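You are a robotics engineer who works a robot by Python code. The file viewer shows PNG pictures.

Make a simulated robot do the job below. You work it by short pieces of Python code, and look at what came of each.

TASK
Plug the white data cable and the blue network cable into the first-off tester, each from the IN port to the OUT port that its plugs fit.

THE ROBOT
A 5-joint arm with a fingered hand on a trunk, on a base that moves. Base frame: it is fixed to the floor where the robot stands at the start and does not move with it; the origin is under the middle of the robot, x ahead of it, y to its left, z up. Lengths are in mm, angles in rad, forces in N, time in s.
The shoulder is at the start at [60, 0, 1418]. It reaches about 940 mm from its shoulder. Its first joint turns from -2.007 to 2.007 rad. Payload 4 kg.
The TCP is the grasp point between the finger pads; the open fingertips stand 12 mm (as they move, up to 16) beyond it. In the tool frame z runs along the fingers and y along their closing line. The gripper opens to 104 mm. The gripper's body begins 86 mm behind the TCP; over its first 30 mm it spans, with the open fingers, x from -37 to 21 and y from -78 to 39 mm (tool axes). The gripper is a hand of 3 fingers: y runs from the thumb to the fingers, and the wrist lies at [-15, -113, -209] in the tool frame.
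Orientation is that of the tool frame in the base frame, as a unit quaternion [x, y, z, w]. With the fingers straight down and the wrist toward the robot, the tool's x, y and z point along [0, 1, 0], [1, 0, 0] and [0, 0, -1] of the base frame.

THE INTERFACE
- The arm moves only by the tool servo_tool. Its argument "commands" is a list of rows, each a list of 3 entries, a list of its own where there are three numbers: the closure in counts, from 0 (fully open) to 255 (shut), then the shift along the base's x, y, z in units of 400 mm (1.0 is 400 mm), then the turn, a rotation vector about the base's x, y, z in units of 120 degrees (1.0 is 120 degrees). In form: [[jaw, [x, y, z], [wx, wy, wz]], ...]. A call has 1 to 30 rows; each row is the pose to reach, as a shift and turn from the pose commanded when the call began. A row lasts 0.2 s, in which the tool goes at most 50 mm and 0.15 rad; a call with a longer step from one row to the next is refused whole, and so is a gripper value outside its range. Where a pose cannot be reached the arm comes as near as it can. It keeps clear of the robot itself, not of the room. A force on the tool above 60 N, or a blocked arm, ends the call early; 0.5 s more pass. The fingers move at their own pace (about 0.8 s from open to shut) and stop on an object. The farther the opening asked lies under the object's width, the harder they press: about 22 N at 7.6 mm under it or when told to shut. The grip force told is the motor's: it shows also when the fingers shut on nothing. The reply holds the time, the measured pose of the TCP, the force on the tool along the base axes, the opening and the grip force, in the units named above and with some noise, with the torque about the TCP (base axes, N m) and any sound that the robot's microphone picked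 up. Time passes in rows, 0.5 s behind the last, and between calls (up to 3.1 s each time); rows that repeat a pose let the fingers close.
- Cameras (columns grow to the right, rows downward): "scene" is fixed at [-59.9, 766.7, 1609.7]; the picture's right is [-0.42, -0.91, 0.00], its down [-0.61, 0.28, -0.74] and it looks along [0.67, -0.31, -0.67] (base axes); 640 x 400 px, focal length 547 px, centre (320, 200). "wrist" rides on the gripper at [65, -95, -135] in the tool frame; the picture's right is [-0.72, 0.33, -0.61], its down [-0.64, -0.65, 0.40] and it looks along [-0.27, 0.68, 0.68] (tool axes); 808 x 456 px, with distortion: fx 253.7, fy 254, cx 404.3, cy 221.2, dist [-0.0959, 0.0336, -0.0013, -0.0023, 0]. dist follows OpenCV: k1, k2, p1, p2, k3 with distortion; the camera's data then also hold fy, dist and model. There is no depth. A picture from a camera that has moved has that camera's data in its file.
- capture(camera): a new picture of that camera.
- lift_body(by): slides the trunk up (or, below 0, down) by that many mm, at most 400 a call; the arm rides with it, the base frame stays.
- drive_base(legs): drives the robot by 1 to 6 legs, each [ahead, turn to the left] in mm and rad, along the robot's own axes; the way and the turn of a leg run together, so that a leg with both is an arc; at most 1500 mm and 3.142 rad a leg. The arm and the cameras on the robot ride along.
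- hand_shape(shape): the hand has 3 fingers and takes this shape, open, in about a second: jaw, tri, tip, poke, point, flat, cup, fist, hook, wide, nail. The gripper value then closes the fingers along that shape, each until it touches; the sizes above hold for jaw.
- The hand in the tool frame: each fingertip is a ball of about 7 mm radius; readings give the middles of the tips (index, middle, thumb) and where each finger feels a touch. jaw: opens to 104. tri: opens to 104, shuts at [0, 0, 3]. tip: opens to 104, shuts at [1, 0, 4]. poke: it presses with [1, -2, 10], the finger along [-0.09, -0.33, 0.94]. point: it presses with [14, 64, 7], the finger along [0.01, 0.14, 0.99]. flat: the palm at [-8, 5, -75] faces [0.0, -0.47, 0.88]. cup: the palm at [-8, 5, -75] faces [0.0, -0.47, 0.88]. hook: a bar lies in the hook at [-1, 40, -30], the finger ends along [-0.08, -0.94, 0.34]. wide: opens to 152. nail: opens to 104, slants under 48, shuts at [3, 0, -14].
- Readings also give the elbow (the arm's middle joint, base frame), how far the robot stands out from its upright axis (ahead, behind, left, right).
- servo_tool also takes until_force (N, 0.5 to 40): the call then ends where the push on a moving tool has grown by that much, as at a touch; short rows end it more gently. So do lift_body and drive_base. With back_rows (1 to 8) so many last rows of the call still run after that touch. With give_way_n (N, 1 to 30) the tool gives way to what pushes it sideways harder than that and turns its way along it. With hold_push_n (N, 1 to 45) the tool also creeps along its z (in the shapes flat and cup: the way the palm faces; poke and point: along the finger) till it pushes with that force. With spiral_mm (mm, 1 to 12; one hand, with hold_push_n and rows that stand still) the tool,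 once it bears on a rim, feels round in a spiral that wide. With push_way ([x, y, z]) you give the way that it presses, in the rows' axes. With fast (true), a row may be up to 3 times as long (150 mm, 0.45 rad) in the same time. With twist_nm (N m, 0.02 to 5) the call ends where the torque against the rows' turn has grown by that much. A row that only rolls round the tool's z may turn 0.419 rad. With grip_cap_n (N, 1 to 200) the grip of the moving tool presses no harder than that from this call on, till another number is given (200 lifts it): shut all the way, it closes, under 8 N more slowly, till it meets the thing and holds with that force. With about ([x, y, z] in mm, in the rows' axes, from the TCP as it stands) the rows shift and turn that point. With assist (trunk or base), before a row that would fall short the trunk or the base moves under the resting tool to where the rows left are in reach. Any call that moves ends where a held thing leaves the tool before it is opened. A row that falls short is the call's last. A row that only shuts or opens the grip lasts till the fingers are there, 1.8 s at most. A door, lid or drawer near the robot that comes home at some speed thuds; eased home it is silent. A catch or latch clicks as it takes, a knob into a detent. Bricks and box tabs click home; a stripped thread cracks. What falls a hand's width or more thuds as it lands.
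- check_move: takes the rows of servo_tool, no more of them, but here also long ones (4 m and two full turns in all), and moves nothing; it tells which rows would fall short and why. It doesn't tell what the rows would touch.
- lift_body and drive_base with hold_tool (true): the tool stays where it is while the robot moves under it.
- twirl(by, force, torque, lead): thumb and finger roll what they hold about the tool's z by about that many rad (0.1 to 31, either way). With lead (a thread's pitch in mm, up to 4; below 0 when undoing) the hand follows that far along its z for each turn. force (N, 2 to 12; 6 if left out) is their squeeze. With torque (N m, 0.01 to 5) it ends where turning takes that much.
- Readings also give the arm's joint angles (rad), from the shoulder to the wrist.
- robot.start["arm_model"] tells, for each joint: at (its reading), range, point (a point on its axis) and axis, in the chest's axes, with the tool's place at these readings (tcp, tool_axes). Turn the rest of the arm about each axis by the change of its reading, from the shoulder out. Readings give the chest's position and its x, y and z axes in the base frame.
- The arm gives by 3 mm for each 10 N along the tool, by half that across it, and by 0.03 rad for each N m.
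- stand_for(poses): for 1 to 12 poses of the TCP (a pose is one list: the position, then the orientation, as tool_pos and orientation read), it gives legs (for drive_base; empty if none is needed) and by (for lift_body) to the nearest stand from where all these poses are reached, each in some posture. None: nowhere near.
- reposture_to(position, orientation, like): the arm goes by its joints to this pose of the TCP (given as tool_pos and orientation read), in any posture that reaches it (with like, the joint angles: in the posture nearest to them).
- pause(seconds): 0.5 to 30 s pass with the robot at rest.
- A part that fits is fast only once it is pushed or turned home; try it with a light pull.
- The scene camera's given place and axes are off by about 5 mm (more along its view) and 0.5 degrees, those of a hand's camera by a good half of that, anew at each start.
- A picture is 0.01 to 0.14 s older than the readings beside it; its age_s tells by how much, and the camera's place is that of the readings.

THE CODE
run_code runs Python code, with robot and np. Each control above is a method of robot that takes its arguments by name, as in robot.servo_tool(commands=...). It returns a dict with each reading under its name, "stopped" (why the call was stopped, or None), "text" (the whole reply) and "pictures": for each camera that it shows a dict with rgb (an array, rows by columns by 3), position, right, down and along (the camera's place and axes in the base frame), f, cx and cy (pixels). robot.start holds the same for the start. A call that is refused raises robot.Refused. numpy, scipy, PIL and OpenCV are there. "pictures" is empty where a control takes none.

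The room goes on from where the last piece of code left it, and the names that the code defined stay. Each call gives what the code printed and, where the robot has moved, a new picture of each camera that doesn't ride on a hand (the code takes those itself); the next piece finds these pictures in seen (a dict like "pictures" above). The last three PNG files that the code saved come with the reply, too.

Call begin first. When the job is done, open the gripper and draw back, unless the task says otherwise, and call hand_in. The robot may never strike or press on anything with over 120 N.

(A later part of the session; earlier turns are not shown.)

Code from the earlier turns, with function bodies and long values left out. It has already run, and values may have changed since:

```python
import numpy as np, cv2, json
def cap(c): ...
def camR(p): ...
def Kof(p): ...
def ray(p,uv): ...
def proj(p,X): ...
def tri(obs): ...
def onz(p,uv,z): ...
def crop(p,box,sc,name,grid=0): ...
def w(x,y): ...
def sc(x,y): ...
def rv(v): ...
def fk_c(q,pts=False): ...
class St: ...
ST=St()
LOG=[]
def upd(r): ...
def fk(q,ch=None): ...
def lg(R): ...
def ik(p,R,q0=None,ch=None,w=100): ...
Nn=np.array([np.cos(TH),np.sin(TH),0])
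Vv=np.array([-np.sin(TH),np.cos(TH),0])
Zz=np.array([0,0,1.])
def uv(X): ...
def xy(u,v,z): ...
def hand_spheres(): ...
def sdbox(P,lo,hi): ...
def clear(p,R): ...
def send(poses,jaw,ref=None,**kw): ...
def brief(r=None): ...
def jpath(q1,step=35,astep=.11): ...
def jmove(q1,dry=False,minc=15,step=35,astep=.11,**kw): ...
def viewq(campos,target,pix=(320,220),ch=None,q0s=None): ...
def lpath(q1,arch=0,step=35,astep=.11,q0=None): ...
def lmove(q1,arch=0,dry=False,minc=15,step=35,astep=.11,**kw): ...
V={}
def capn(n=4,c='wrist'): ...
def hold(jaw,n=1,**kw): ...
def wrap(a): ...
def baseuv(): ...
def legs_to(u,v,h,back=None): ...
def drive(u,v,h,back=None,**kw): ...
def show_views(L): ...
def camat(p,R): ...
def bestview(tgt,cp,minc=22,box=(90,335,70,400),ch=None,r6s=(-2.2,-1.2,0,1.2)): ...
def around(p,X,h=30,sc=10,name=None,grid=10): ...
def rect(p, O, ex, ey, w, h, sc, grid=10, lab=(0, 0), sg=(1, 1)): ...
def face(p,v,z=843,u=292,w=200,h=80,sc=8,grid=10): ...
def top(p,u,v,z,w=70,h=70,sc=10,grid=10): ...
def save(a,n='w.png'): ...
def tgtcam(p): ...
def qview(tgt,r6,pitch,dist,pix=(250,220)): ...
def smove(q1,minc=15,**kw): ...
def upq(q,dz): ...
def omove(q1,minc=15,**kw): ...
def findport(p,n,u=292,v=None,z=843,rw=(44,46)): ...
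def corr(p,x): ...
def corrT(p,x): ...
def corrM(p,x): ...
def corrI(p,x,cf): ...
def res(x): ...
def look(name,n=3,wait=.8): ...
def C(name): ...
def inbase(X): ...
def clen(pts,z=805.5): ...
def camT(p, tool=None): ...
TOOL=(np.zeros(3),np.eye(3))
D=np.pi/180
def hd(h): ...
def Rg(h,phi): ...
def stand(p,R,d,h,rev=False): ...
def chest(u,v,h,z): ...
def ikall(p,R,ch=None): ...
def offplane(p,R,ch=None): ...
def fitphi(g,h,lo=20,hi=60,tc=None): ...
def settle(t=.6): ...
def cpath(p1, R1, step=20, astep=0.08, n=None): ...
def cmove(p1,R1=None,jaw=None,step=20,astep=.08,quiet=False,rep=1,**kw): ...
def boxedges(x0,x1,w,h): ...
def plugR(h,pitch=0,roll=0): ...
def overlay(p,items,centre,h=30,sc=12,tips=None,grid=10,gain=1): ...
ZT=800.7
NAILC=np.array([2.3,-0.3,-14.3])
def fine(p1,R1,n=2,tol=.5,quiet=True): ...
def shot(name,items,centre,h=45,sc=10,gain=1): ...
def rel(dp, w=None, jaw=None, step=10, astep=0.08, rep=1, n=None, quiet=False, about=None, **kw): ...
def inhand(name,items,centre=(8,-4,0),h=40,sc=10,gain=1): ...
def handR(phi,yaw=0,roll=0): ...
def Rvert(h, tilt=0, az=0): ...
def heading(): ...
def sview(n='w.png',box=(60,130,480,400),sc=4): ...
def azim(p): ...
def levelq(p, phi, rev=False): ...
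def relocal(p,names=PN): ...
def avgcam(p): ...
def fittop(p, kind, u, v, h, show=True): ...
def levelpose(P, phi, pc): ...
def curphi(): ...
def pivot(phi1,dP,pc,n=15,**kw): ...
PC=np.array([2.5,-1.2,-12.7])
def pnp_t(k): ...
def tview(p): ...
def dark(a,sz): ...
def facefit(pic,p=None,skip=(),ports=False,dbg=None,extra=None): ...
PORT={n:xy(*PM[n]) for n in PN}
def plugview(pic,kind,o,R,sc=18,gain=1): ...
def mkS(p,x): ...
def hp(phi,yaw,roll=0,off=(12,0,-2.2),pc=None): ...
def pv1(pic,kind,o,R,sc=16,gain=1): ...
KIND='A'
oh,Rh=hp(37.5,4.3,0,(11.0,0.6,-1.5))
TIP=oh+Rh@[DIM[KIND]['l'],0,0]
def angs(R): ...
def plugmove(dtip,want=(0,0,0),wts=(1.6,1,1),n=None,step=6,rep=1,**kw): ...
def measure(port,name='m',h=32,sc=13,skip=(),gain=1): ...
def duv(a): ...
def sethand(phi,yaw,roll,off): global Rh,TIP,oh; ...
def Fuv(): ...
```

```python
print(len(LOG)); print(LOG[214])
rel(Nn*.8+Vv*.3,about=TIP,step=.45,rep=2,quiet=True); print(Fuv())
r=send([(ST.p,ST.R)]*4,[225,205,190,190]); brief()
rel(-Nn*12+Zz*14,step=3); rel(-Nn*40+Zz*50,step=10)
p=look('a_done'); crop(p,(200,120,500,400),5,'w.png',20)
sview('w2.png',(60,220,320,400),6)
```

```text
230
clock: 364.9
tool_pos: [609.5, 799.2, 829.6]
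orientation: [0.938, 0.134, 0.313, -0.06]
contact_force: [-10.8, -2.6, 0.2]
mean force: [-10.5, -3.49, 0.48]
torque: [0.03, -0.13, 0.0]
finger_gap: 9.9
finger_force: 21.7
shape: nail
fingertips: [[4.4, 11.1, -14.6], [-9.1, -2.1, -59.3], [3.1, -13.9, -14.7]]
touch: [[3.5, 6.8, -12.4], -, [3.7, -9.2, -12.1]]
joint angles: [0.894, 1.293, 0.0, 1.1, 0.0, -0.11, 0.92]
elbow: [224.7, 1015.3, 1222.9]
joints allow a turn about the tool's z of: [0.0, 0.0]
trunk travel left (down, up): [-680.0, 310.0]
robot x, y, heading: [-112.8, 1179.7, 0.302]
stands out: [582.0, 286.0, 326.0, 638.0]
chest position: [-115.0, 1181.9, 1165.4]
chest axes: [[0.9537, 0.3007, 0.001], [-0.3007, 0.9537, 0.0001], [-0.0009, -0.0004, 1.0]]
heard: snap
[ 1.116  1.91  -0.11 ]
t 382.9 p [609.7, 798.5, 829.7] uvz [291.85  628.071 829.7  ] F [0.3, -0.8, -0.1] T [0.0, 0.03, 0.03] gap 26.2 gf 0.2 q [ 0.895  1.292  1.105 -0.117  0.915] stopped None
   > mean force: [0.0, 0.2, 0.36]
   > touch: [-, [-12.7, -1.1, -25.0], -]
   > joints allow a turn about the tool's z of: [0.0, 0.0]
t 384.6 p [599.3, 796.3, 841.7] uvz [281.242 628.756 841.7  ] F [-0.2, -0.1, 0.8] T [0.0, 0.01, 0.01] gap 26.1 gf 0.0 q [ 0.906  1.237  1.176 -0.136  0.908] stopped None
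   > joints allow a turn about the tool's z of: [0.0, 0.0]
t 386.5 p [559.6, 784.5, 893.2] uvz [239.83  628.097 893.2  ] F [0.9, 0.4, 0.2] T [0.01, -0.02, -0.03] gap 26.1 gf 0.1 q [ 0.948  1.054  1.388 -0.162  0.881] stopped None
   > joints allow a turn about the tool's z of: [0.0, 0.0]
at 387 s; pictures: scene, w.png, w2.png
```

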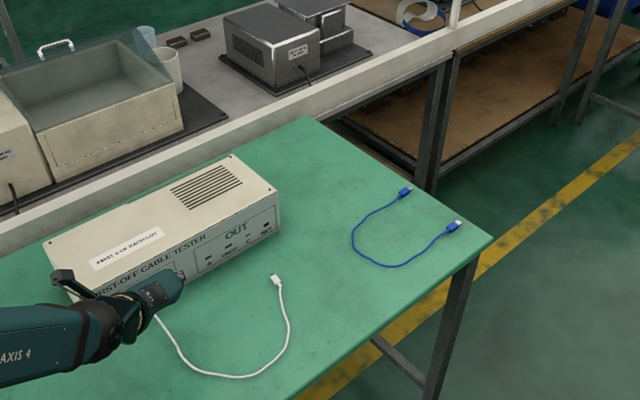

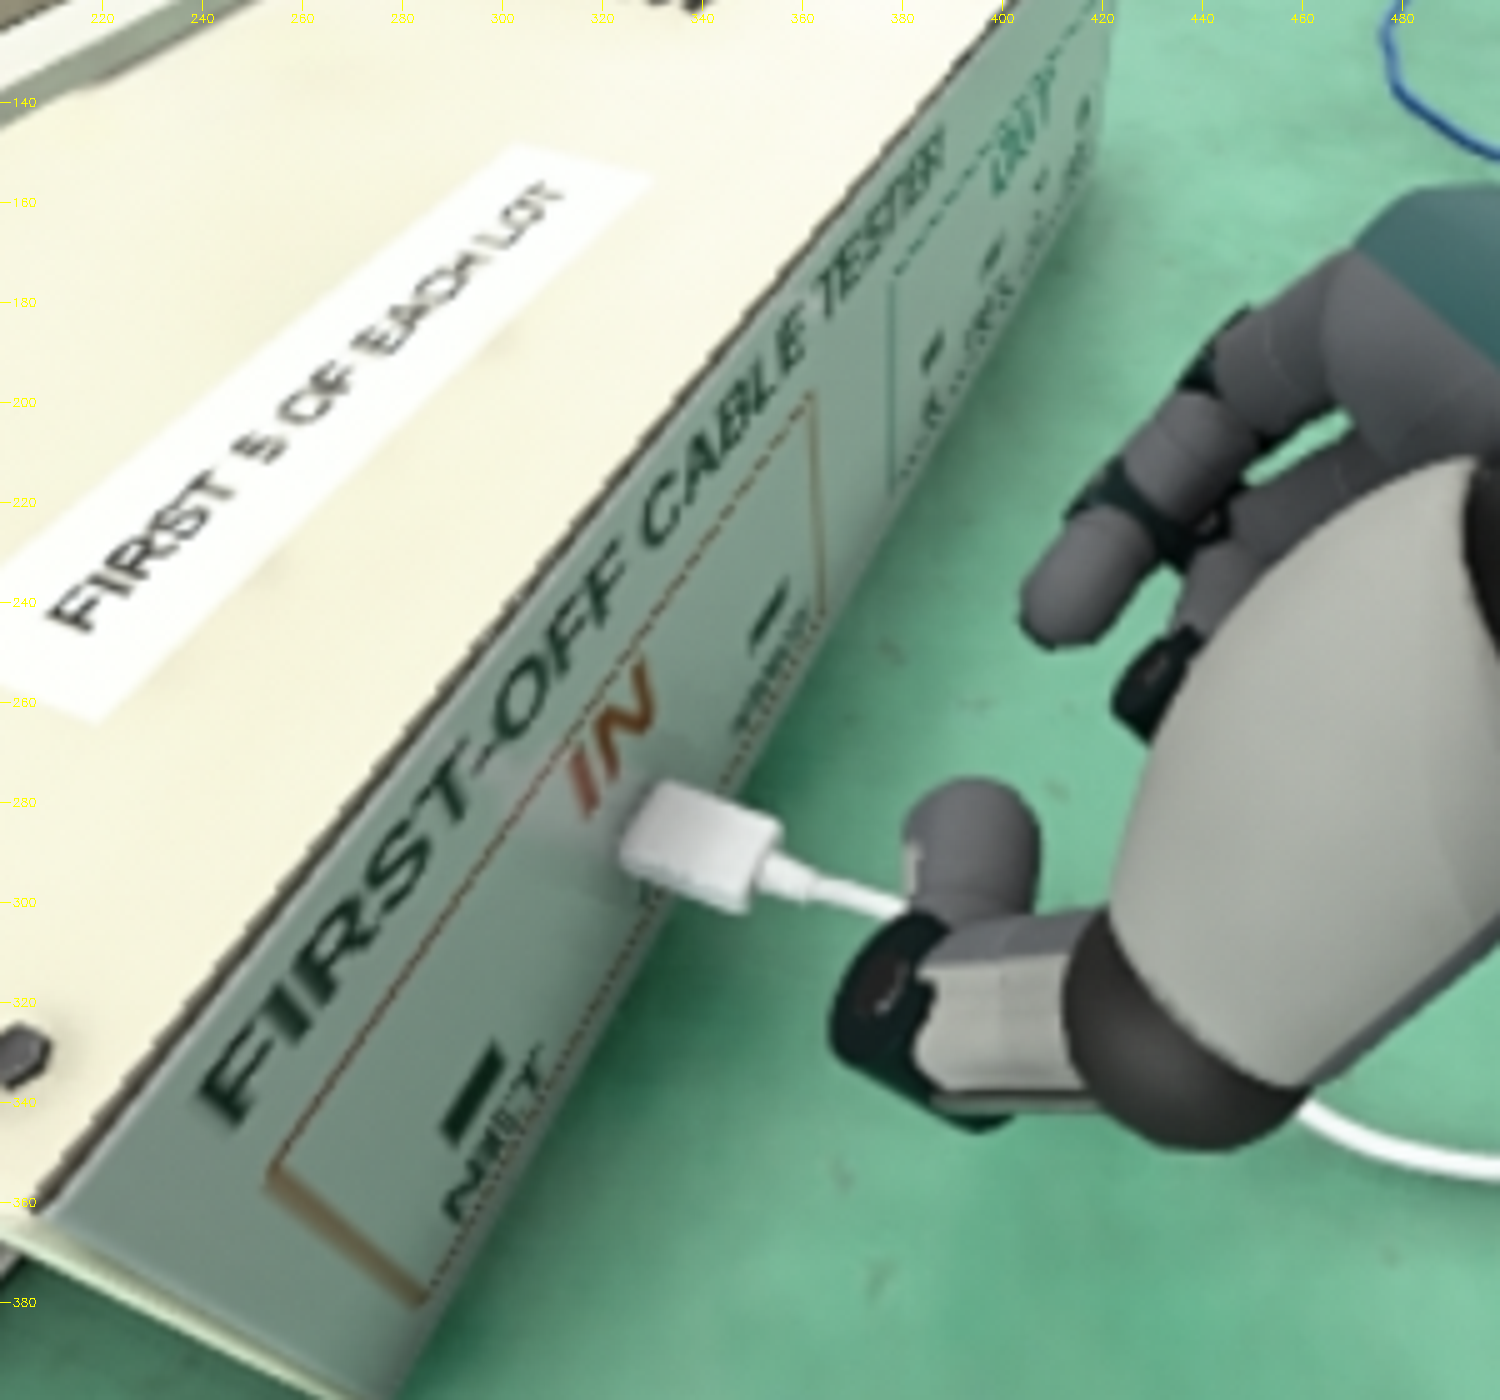

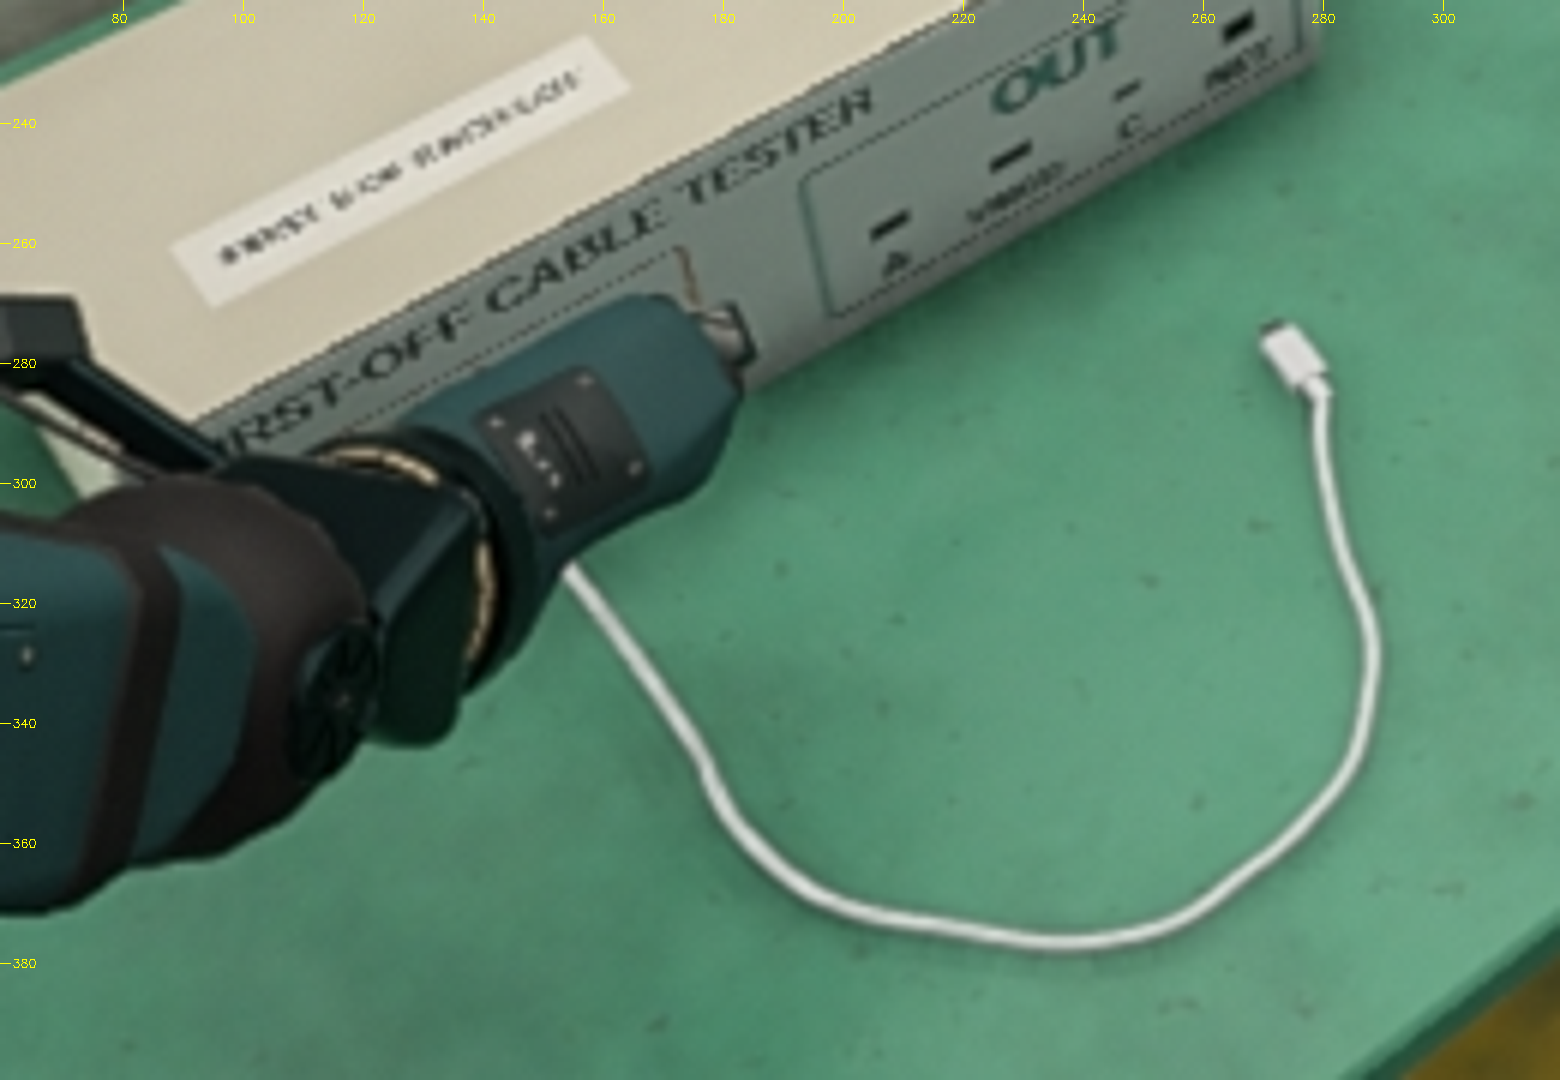

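```python
c=facefit(V['a_done'],skip=('inA',)); 
oC,hC=fittop(C('lost'),'C',208,409.5,-4*D)
def park():
    z=fk(ST.q)[0][2]
    if z<1000: rel(Zz*(1010-z),step=30,quiet=True)
    qp=np.array([ST.q[0],0.35,2.25,-0.2,0.6]); lmove(qp,arch=20)
    qp[0]=0; jmove(qp)
park()
R=Rg(hC,36*D); print(stand(oC-12*hd(hC)+Zz*4-R@NAILC,R,620,0))
R=Rg(0,36*D); print(stand(PORT['outC']-16*Nn-R@PC,R,670,0),stand(PORT['outC']-16*Nn-R@PC,R,640,0))
```

```text
facefit [ 0.67  -1.228 -0.045] [-3.263  0.046 -2.668] rms 0.025
fit C [209.504 406.198 803.95 ] -12.665919558375569
rows 8 min clear [206.161 128.62 ] err 0.0
t 390.6 p [368.9, 922.4, 1004.0] uvz [  93.373  812.307 1004.   ] F [0.5, -0.6, 0.8] T [0.04, 0.02, 0.01] gap 26.1 gf 0.0 q [ 0.946  0.335  2.264 -0.204  0.607] stopped None
   > joints allow a turn about the tool's z of: [0.0, 0.0]
rows 14 min clear [206.472 181.204]
t 394.1 p [421.8, 1383.7, 999.5] uvz [ 268.691 1242.261  999.5  ] F [0.6, 0.0, 0.0] T [-0.03, -0.01, -0.02] gap 26.1 gf 0.1 q [ 0.002  0.354  2.239 -0.187  0.595] stopped None
   > joints allow a turn about the tool's z of: [0.0, 0.0]
(np.float64(-227.81471134943166), np.float64(1108.061230061184), 0)
(np.float64(-320.58746130802496), np.float64(1039.2734269651905), 0) (np.float64(-302.13494432404974), np.float64(1015.6195770257809), 0)
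at 394 s; pictures: scene
```

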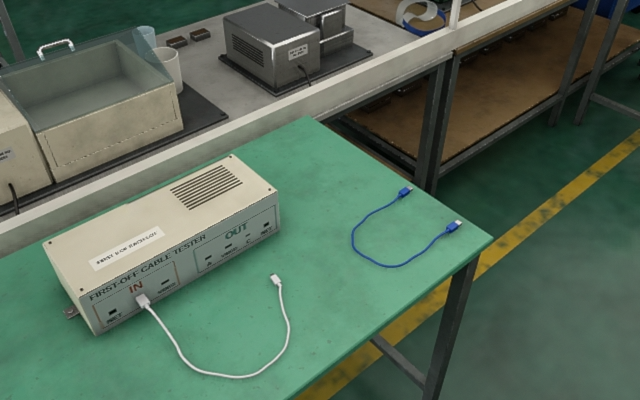

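```python
r=upd(robot.drive_base(legs=[[-165,0]])); print(baseuv())
drive(-465,1020,0,back=False)
b=baseuv(); 
if abs(b[2])>.02: upd(robot.drive_base(legs=[[0,-b[2]]]))
b=baseuv(); r=upd(robot.drive_base(legs=[[-308-b[0],0]])); brief(); print(baseuv())
q,h,e,a=levelq(xy(205,400,850),36*D); print(q,h/D,e,a)
q0=ST.q.copy(); q0[0]=q[0]; jmove(q0); lmove(q,arch=30)
look('c0'); p=avgcam(V['c0']); crop(p,(0,0,808,456),2,'w.png',50)
save(top(p,198,409,ZT+6.5),'w2.png')
```

```text
[-461.451 1188.844    0.032]
legs [[0.0, -1.6238117009067168], [168.88169132715458, 0.0], [0.0, 1.5918117009067165]]
t 404.9 p [309.5, 1181.4, 1000.1] uvz [ 106.005 1077.731 1000.1  ] F [-0.6, 0.9, 0.7] T [0.02, 0.02, -0.02] gap 26.1 gf 0.2 q [ 0.002  0.356  2.241 -0.19   0.595] stopped None
base [-461.7   1015.492    0.058] [625.0, 286.0, 326.0, 326.0]
t 407.5 p [474.1, 1194.6, 998.1] uvz [ 268.069 1046.062  998.1  ] F [0.6, 0.1, 0.0] T [-0.02, 0.0, 0.0] gap 26.1 gf 0.1 q [ 0.002  0.356  2.241 -0.19   0.595] stopped None
[-303.065 1013.86     0.   ]
[ 0.989  1.192  1.246 -0.165  0.88 ] -4.734318430209831 0.0001631259719415911 1.6382960901474532e-05
rows 15 min clear [203.442 107.096]
t 411.5 p [392.3, 715.4, 1001.5] uvz [  60.095  606.664 1001.5  ] F [0.2, -0.2, 0.4] T [0.01, 0.02, 0.0] gap 26.1 gf 0.1 q [ 0.991  0.347  2.25  -0.192  0.593] stopped None
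   > joints allow a turn about the tool's z of: [0.0, 0.0]
rows 10 min clear [55.    84.936] err 0.0
t 414.2 p [587.7, 556.5, 852.5] uvz [205.416 400.965 852.5  ] F [-1.0, -0.2, 0.0] T [0.02, 0.02, -0.01] gap 26.1 gf 0.1 q [ 0.986  1.194  1.241 -0.164  0.876] stopped None
   > joints allow a turn about the tool's z of: [0.0, 0.0]
at 415 s; pictures: scene, w.png, w2.png
```

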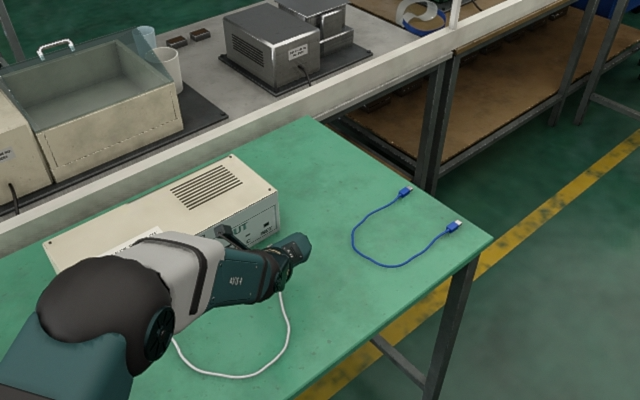

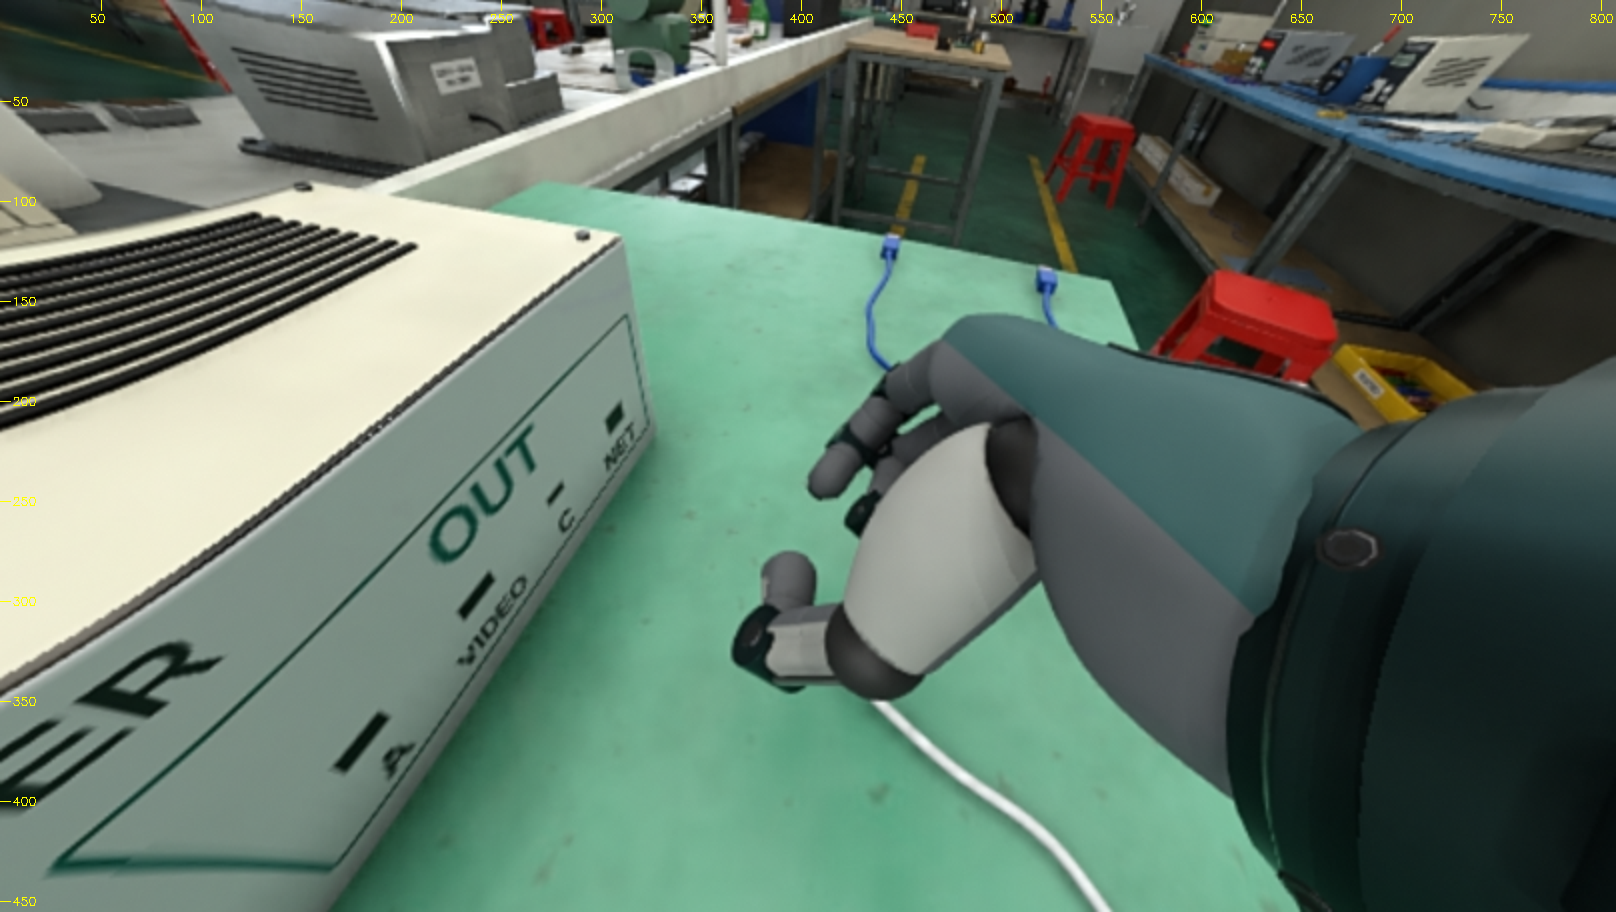

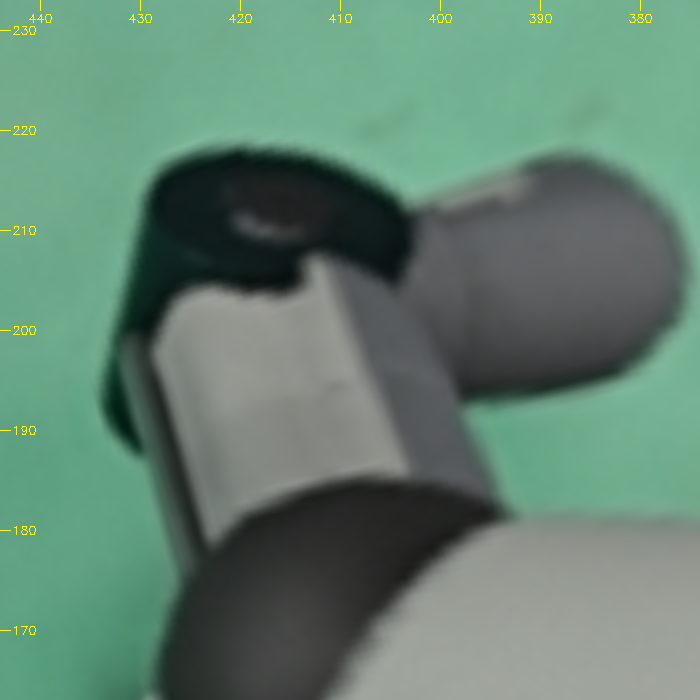

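```python
rel(-Nn*45+Vv*10-Zz*10,step=12,quiet=True)
look('c1_'); c=facefit(V['c1_']); p=avgcam(V['c1_'])
oC,hC=fittop(c,'C',206,409,-4*D); o2,h2=fittop(p,'C',206,409,-4*D)
save(np.hstack([top(c,198,409,ZT+6.5),overlay(c,[('C',oC,plugR(hC))],oC-8*hd(hC),35,10)]),'w2.png')
save(face(c,420,805,297.3,160,30,8),'w.png')
```

```text
facefit [ 0.977 -2.424  2.007] [ 4.627  3.901 -1.11 ] rms 0.028
fit C [207.811 406.263 803.95 ] -11.2843813950829
fit C [207.273 408.685 803.95 ] -11.261339288158485
at 418 s; pictures: scene, w2.png, w.png
```

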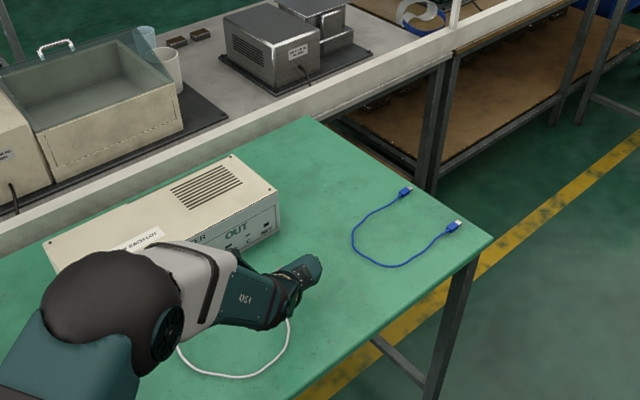

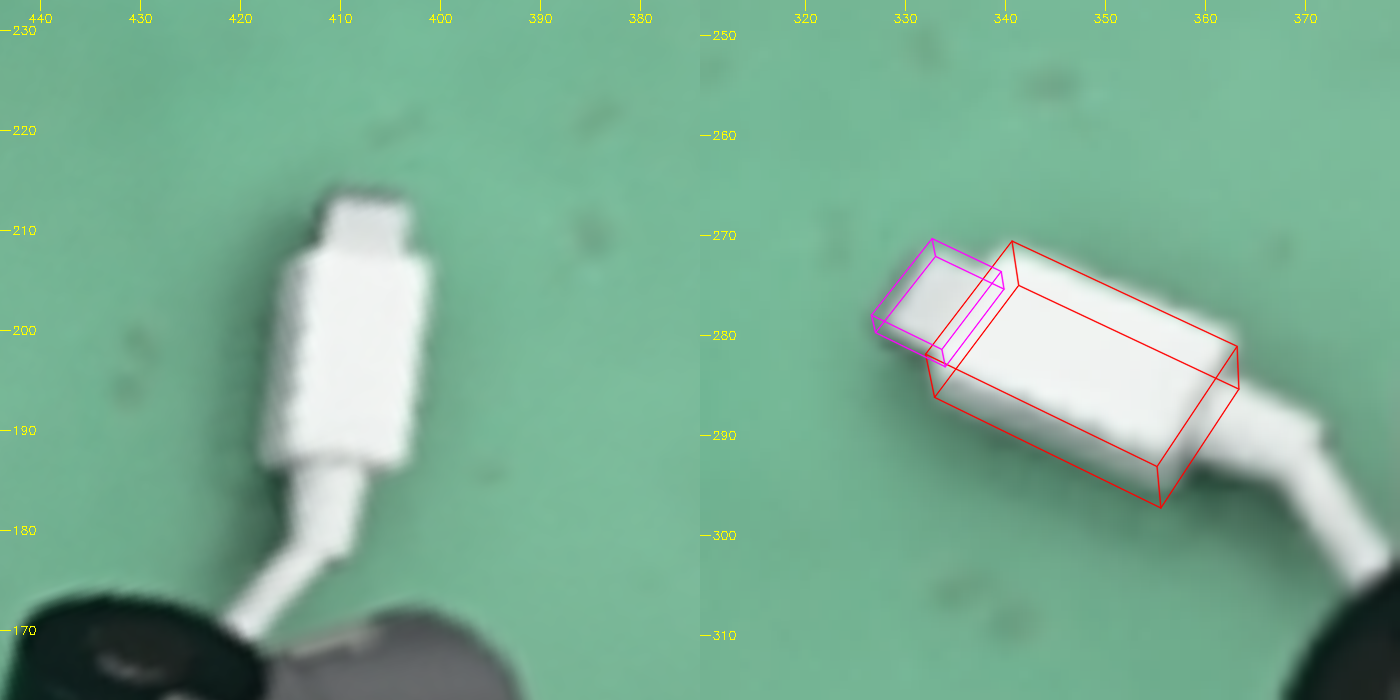

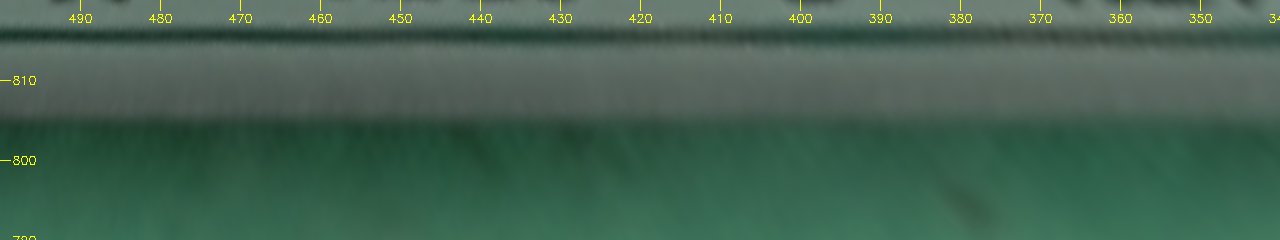

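```python
hC=-7*D; oC=xy(207,409.6,ZT+3.25); gC=oC-13*hd(hC)+Zz*4.5
phi=fitphi(gC,hC,10,60,tc=NAILC); print(phi/D); RC=Rg(hC,phi); pC=gC-RC@NAILC
hold(198,2); print(ST.r['finger_gap'],ST.r['fingertips'])
cmove(pC+Zz*30,RC,quiet=True); fine(pC+Zz*9,RC)
r=rel(-Zz*14,step=1,until_force=3)
look('c2_'); brief(); c=facefit(V['c2_']); tp,tR=c['tool']; print([uv(ST.p+ST.R@t) for t in ST.r['fingertips']],[uv(tp+tR@t) for t in ST.r['fingertips']])
Rh=handR(phi); oh=NAILC+Rh@[13,0,-5]; KIND='C'
save(plugview(V['c2_'],'C',oh,Rh),'w2.png'); save(overlay(camT(V['c2_'],TOOL),[('C',oh,Rh)],NAILC,40,10))
```

```text
40.17212555785422
23.2 [[2.9, 18.8, -14.4], [-8.8, -3.6, -46.3], [2.6, -19.9, -15.0]]
t 421.3 p [580.3, 563.8, 804.9] uvz [200.258 409.989 804.9  ] F [0.1, -0.8, 0.0] T [-0.02, 0.0, 0.0] gap 22.8 gf 0.0 q [ 0.986  1.29   1.244 -0.307  0.948] stopped None
   > mean force: [-0.07, 0.33, 0.08]
   > joints allow a turn about the tool's z of: [0.0, 0.0]
   err [-1.214  0.013 -0.14 ] ang deg (u,v,z) [-0.106  0.201  0.099]
t 424.3 p [580.7, 563.5, 795.0] uvz [200.563 409.593 795.   ] F [-0.2, -0.5, 1.2] T [0.05, 0.01, -0.01] gap 23.7 gf 0.1 q [ 0.986  1.314  1.223 -0.311  0.948] stopped stopped in row 12: the force on the tool changed by as much as was asked; the commanded pose now lies on the row's line, as far along as the tool got
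   > touch: [-, -, [-1.2, -22.2, -7.7]]
   > joints allow a turn about the tool's z of: [0.0, 0.0]
   > stopped in row 12: the force on the tool changed by as much as was asked; the commanded pose now lies on the row's line, as far along as the tool got
t 425.1 p [580.4, 563.5, 795.3] uvz [200.274 409.674 795.3  ] F [-1.2, -0.7, 1.0] T [0.07, 0.04, -0.02] gap 23.5 gf 0.0 q [ 0.986  1.312  1.225 -0.311  0.948] stopped None
   > mean force: [0.12, -0.2, 1.22]
   > touch: [-, -, [-1.6, -22.0, -7.0]]
facefit [ 0.218 -1.934  2.101] [ 5.002  1.923 -0.077] rms 0.039
[array([191.028, 391.887, 808.237]), array([164.549, 417.733, 825.182]), array([194.475, 430.857, 807.59 ])] [array([191.781, 389.427, 810.408]), array([165.32 , 415.192, 827.505]), array([195.237, 428.399, 809.961])]
at 425 s; pictures: scene, w2.png, w.png
```

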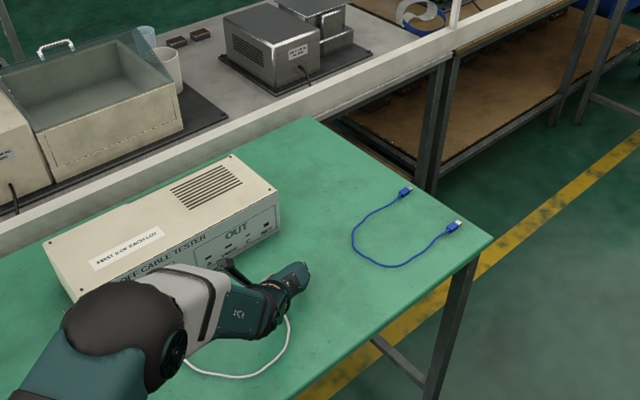

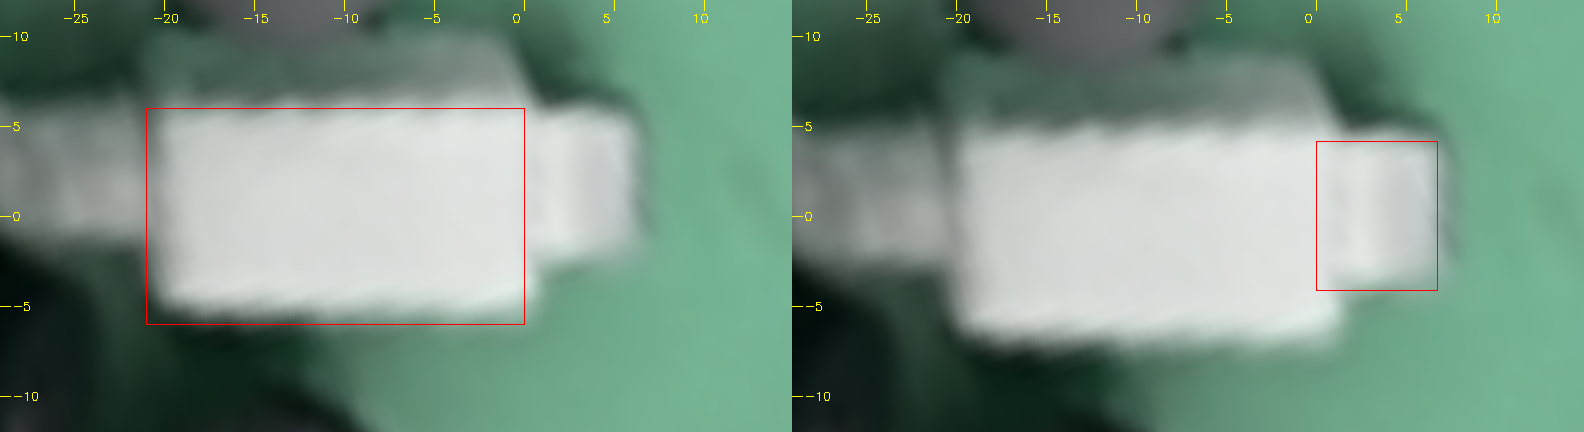

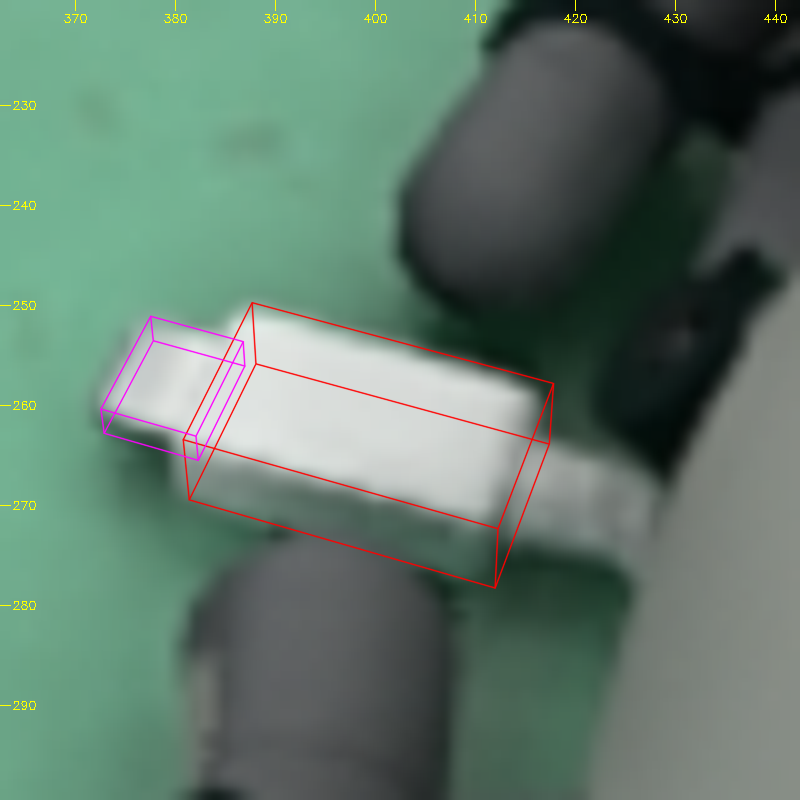

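```python
r=hold(255,5,grip_cap_n=5,hold_push_n=4,push_way=[0,0,-1]); brief(); print(r['fingertips'])
look('c3_'); a=plugview(V['c3_'],'C',oh,Rh); brief()
hold(255,2,grip_cap_n=10); brief(); 
rel(Zz*6,step=2); look('c4_'); brief(); print(ST.r['fingertips'])
save(np.vstack([a,plugview(V['c4_'],'C',oh,Rh)]),'w2.png'); save(overlay(camT(V['c4_'],TOOL),[('C',oh,Rh)],NAILC,40,10))
```

```text
t 427.2 p [579.6, 563.0, 795.2] uvz [199.369 409.408 795.2  ] F [0.5, 0.9, 2.7] T [-0.02, 0.0, 0.03] gap 7.5 gf 5.1 q [ 0.986  1.316  1.223 -0.312  0.946] stopped None
   > mean force: [0.01, 0.69, 3.96]
   > touch: [[2.3, 4.6, -10.0], -, [1.2, -8.8, -12.3]]
   > joints allow a turn about the tool's z of: [0.0, 0.0]
[[4.6, 9.9, -12.5], [-8.4, -3.1, -55.6], [3.0, -14.2, -14.6]]
t 428.0 p [579.6, 563.0, 795.2] uvz [199.369 409.408 795.2  ] F [-0.3, 0.9, 4.0] T [-0.04, 0.04, -0.02] gap 7.5 gf 4.7 q [ 0.986  1.316  1.223 -0.312  0.946] stopped None
   > mean force: [0.02, 0.51, 3.0]
   > touch: [[1.6, 5.6, -11.4], -, [1.6, -8.8, -13.0]]
t 428.6 p [579.6, 562.8, 795.2] uvz [199.315 409.215 795.2  ] F [-0.5, 1.4, 4.1] T [0.0, -0.01, -0.02] gap 7.6 gf 9.9 q [ 0.986  1.316  1.222 -0.312  0.946] stopped None
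   > mean force: [0.58, 0.69, 3.42]
   > touch: [[1.5, 4.9, -10.0], -, [1.2, -9.4, -11.1]]
   > joints allow a turn about the tool's z of: [0.0, 0.0]
t 429.5 p [580.7, 562.6, 800.4] uvz [200.32  408.726 800.4  ] F [-0.2, -0.6, -1.1] T [-0.01, 0.01, 0.01] gap 7.0 gf 4.5 q [ 0.984  1.3    1.239 -0.311  0.948] stopped None
   > touch: [[1.4, 5.3, -10.5], -, [0.9, -8.4, -12.8]]
   > joints allow a turn about the tool's z of: [0.0, 0.0]
t 430.4 p [580.9, 562.7, 800.4] uvz [200.539 408.768 800.4  ] F [0.8, -0.6, -0.1] T [0.0, 0.01, 0.01] gap 7.0 gf 5.3 q [ 0.984  1.3    1.237 -0.311  0.948] stopped None
   > mean force: [0.07, 0.07, 0.2]
   > touch: [[1.4, 5.1, -11.5], -, [3.4, -7.9, -14.3]]
[[3.6, 9.9, -13.6], [-8.7, -3.1, -57.2], [3.0, -14.2, -14.6]]
at 430 s; pictures: scene, w2.png, w.png
```

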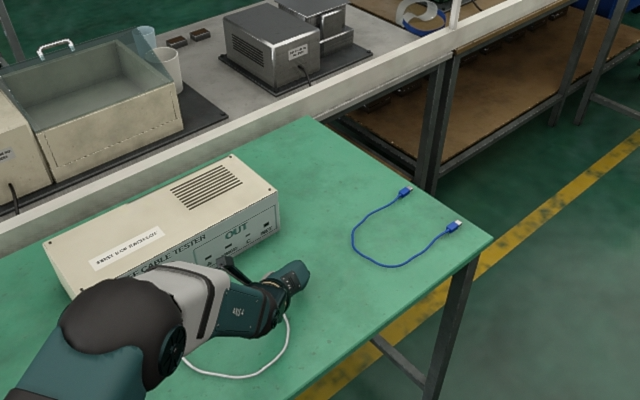

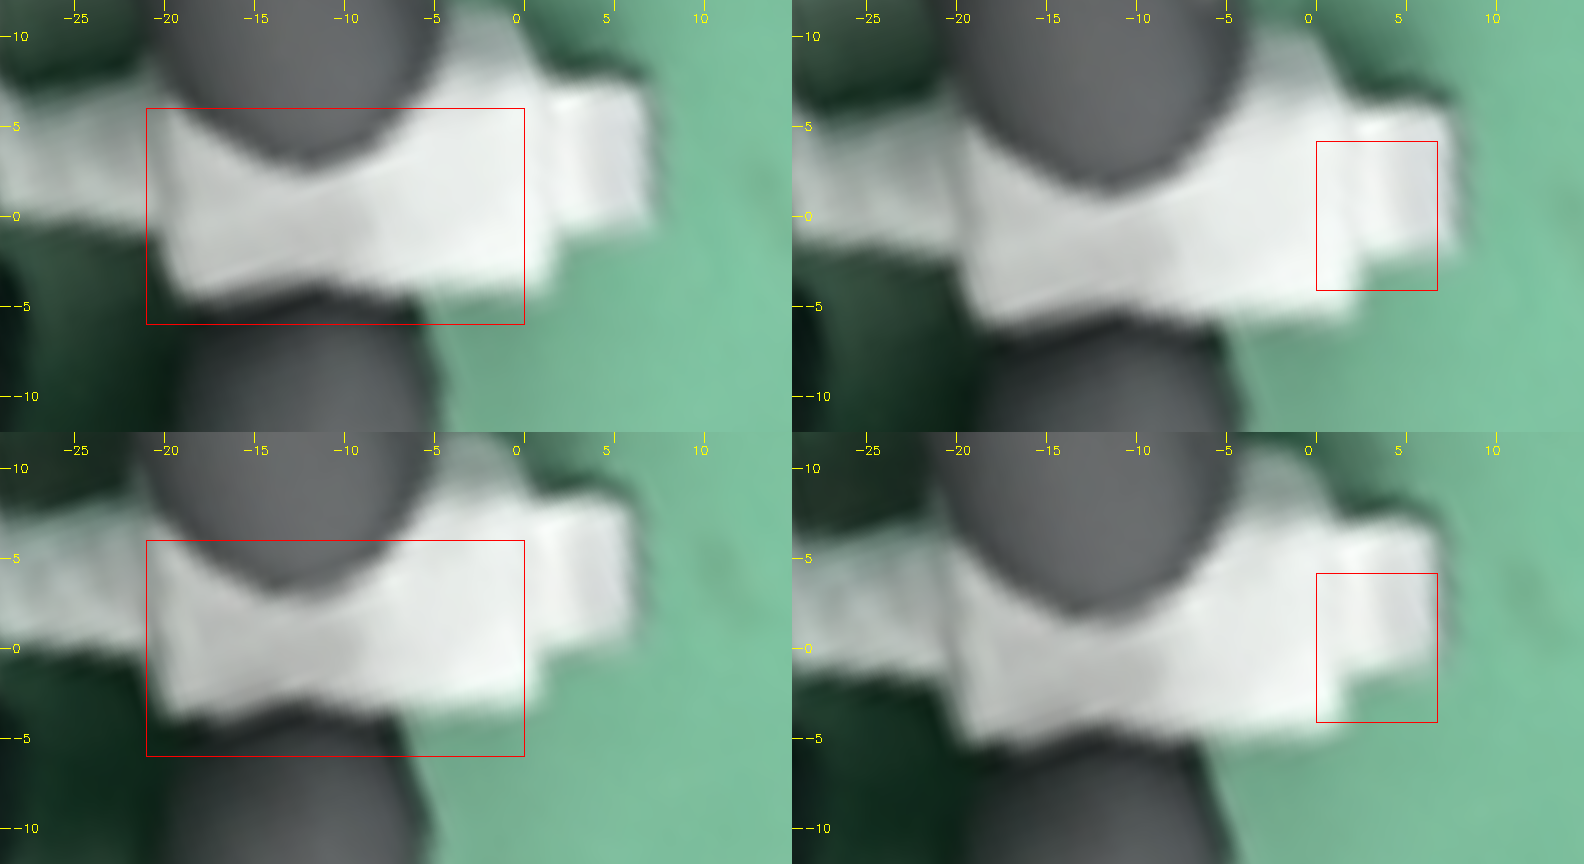

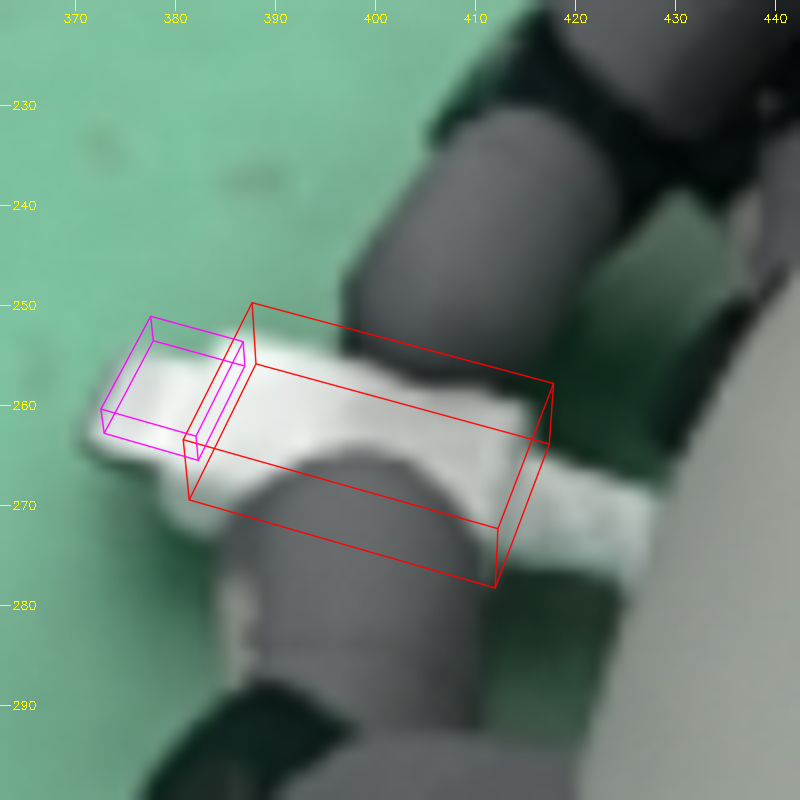

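```python
hold(255,2,grip_cap_n=200); look('c5_'); brief()
settle(3); look('c6_'); brief(); print(ST.r['fingertips'])
PC=np.array([1.5,-1.6,-11.5]); sethand(40,2.5,0,(11.5,1,-2.8))
save(np.vstack([plugview(V[k],'C',oh,Rh) for k in ('c4_','c5_','c6_')]),'w2.png')
```

```text
t 431.8 p [580.9, 562.6, 800.4] uvz [200.513 408.672 800.4  ] F [-0.4, -0.2, -0.6] T [-0.02, 0.0, 0.01] gap 6.3 gf 9.5 q [ 0.984  1.3    1.237 -0.311  0.948] stopped None
   > mean force: [0.01, -0.15, -0.27]
   > touch: [[2.2, 3.8, -9.9], -, [1.7, -8.0, -12.1]]
t 435.6 p [580.9, 562.6, 800.3] uvz [200.513 408.672 800.3  ] F [-0.1, 0.2, 0.0] T [0.01, 0.01, 0.02] gap 6.3 gf 9.7 q [ 0.984  1.3    1.237 -0.311  0.948] stopped None
   > mean force: [0.06, -0.14, -0.31]
   > touch: [[1.9, 4.0, -10.5], -, [1.5, -8.2, -11.8]]
[[5.0, 8.1, -12.8], [-9.5, -2.8, -58.1], [2.6, -12.7, -14.9]]
at 436 s; pictures: scene, w2.png
```

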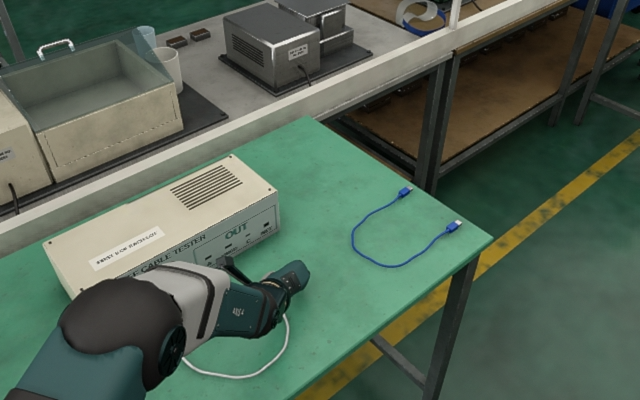

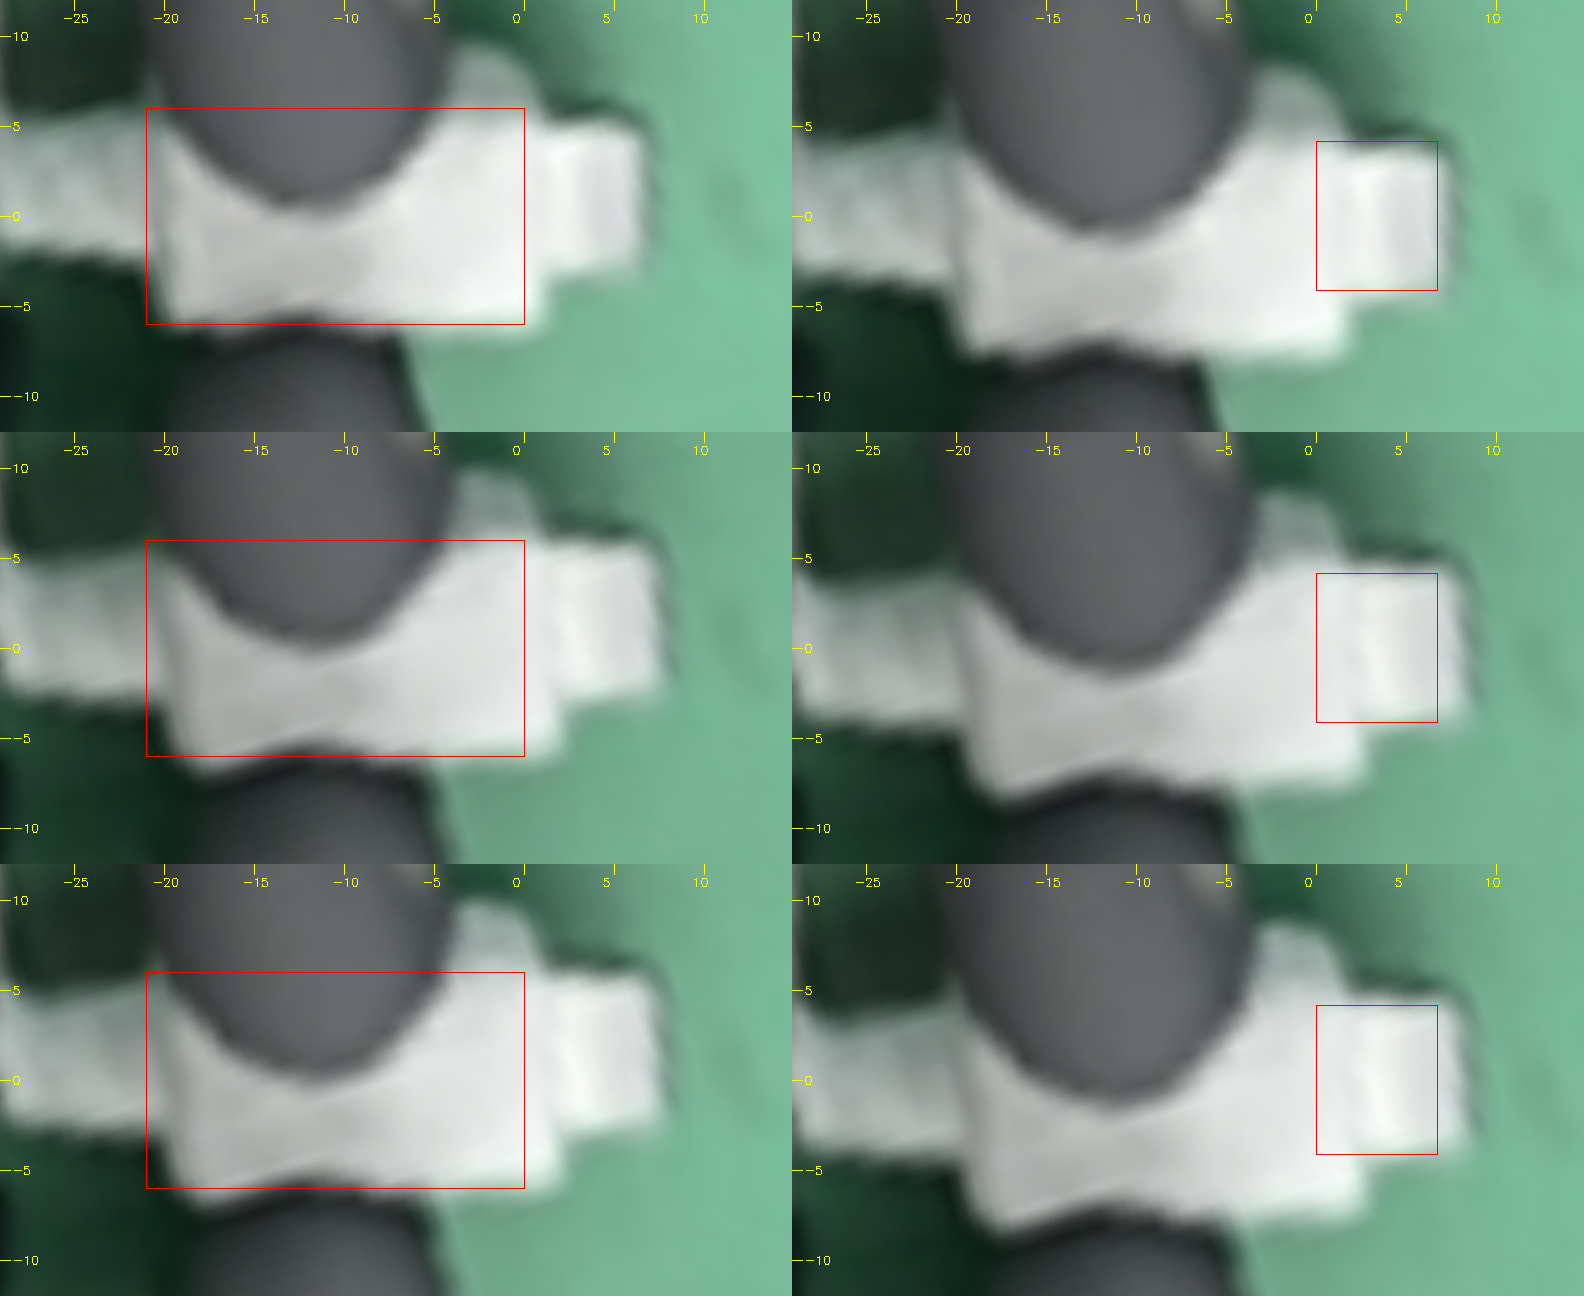

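```python
sethand(38.5,5,0,(12.8,0.9,-2.8))
rel(Zz*25,step=6,quiet=True)
plugmove(PORT['outC']-duv([0.5,-2.3,2.1])-Nn*7-(ST.p+ST.R@TIP),step=7)
save(measure('outC','c7_',h=28,sc=16)); save(plugview(V['c7_'],KIND,oh,Rh),'w2.png'); brief()
```

```text
t 439.7 p [655.9, 571.1, 829.6] uvz [275.027 396.636 829.6  ] F [-0.1, 0.1, -0.5] T [-0.05, -0.03, 0.02] gap 5.9 gf 9.7 q [ 0.916  1.379  0.934 -0.077  0.953] stopped None
   > touch: [[1.6, 4.0, -11.0], -, [2.1, -8.3, -11.2]]
   > joints allow a turn about the tool's z of: [0.0, 0.0]
   plug roll,pitch,yaw [0.375 1.222 1.609]
facefit [ 1.278 -0.504  1.78 ] [ 0.007  2.616 -5.023] rms 0.03
tip - port (u,v,z) [-8.214 -0.463 -1.889] angs [0.352 1.242 1.523] F [-0.25, 0.19, 0.04]
t 440.5 p [655.9, 571.1, 830.1] uvz [275.027 396.636 830.1  ] F [0.3, -0.3, 0.1] T [0.0, -0.02, 0.03] gap 5.9 gf 9.5 q [ 0.916  1.379  0.935 -0.079  0.953] stopped None
   > mean force: [-0.25, 0.19, 0.04]
   > touch: [[2.7, 4.1, -11.0], -, [2.4, -7.5, -11.0]]
at 441 s; pictures: scene, w.png, w2.png
```

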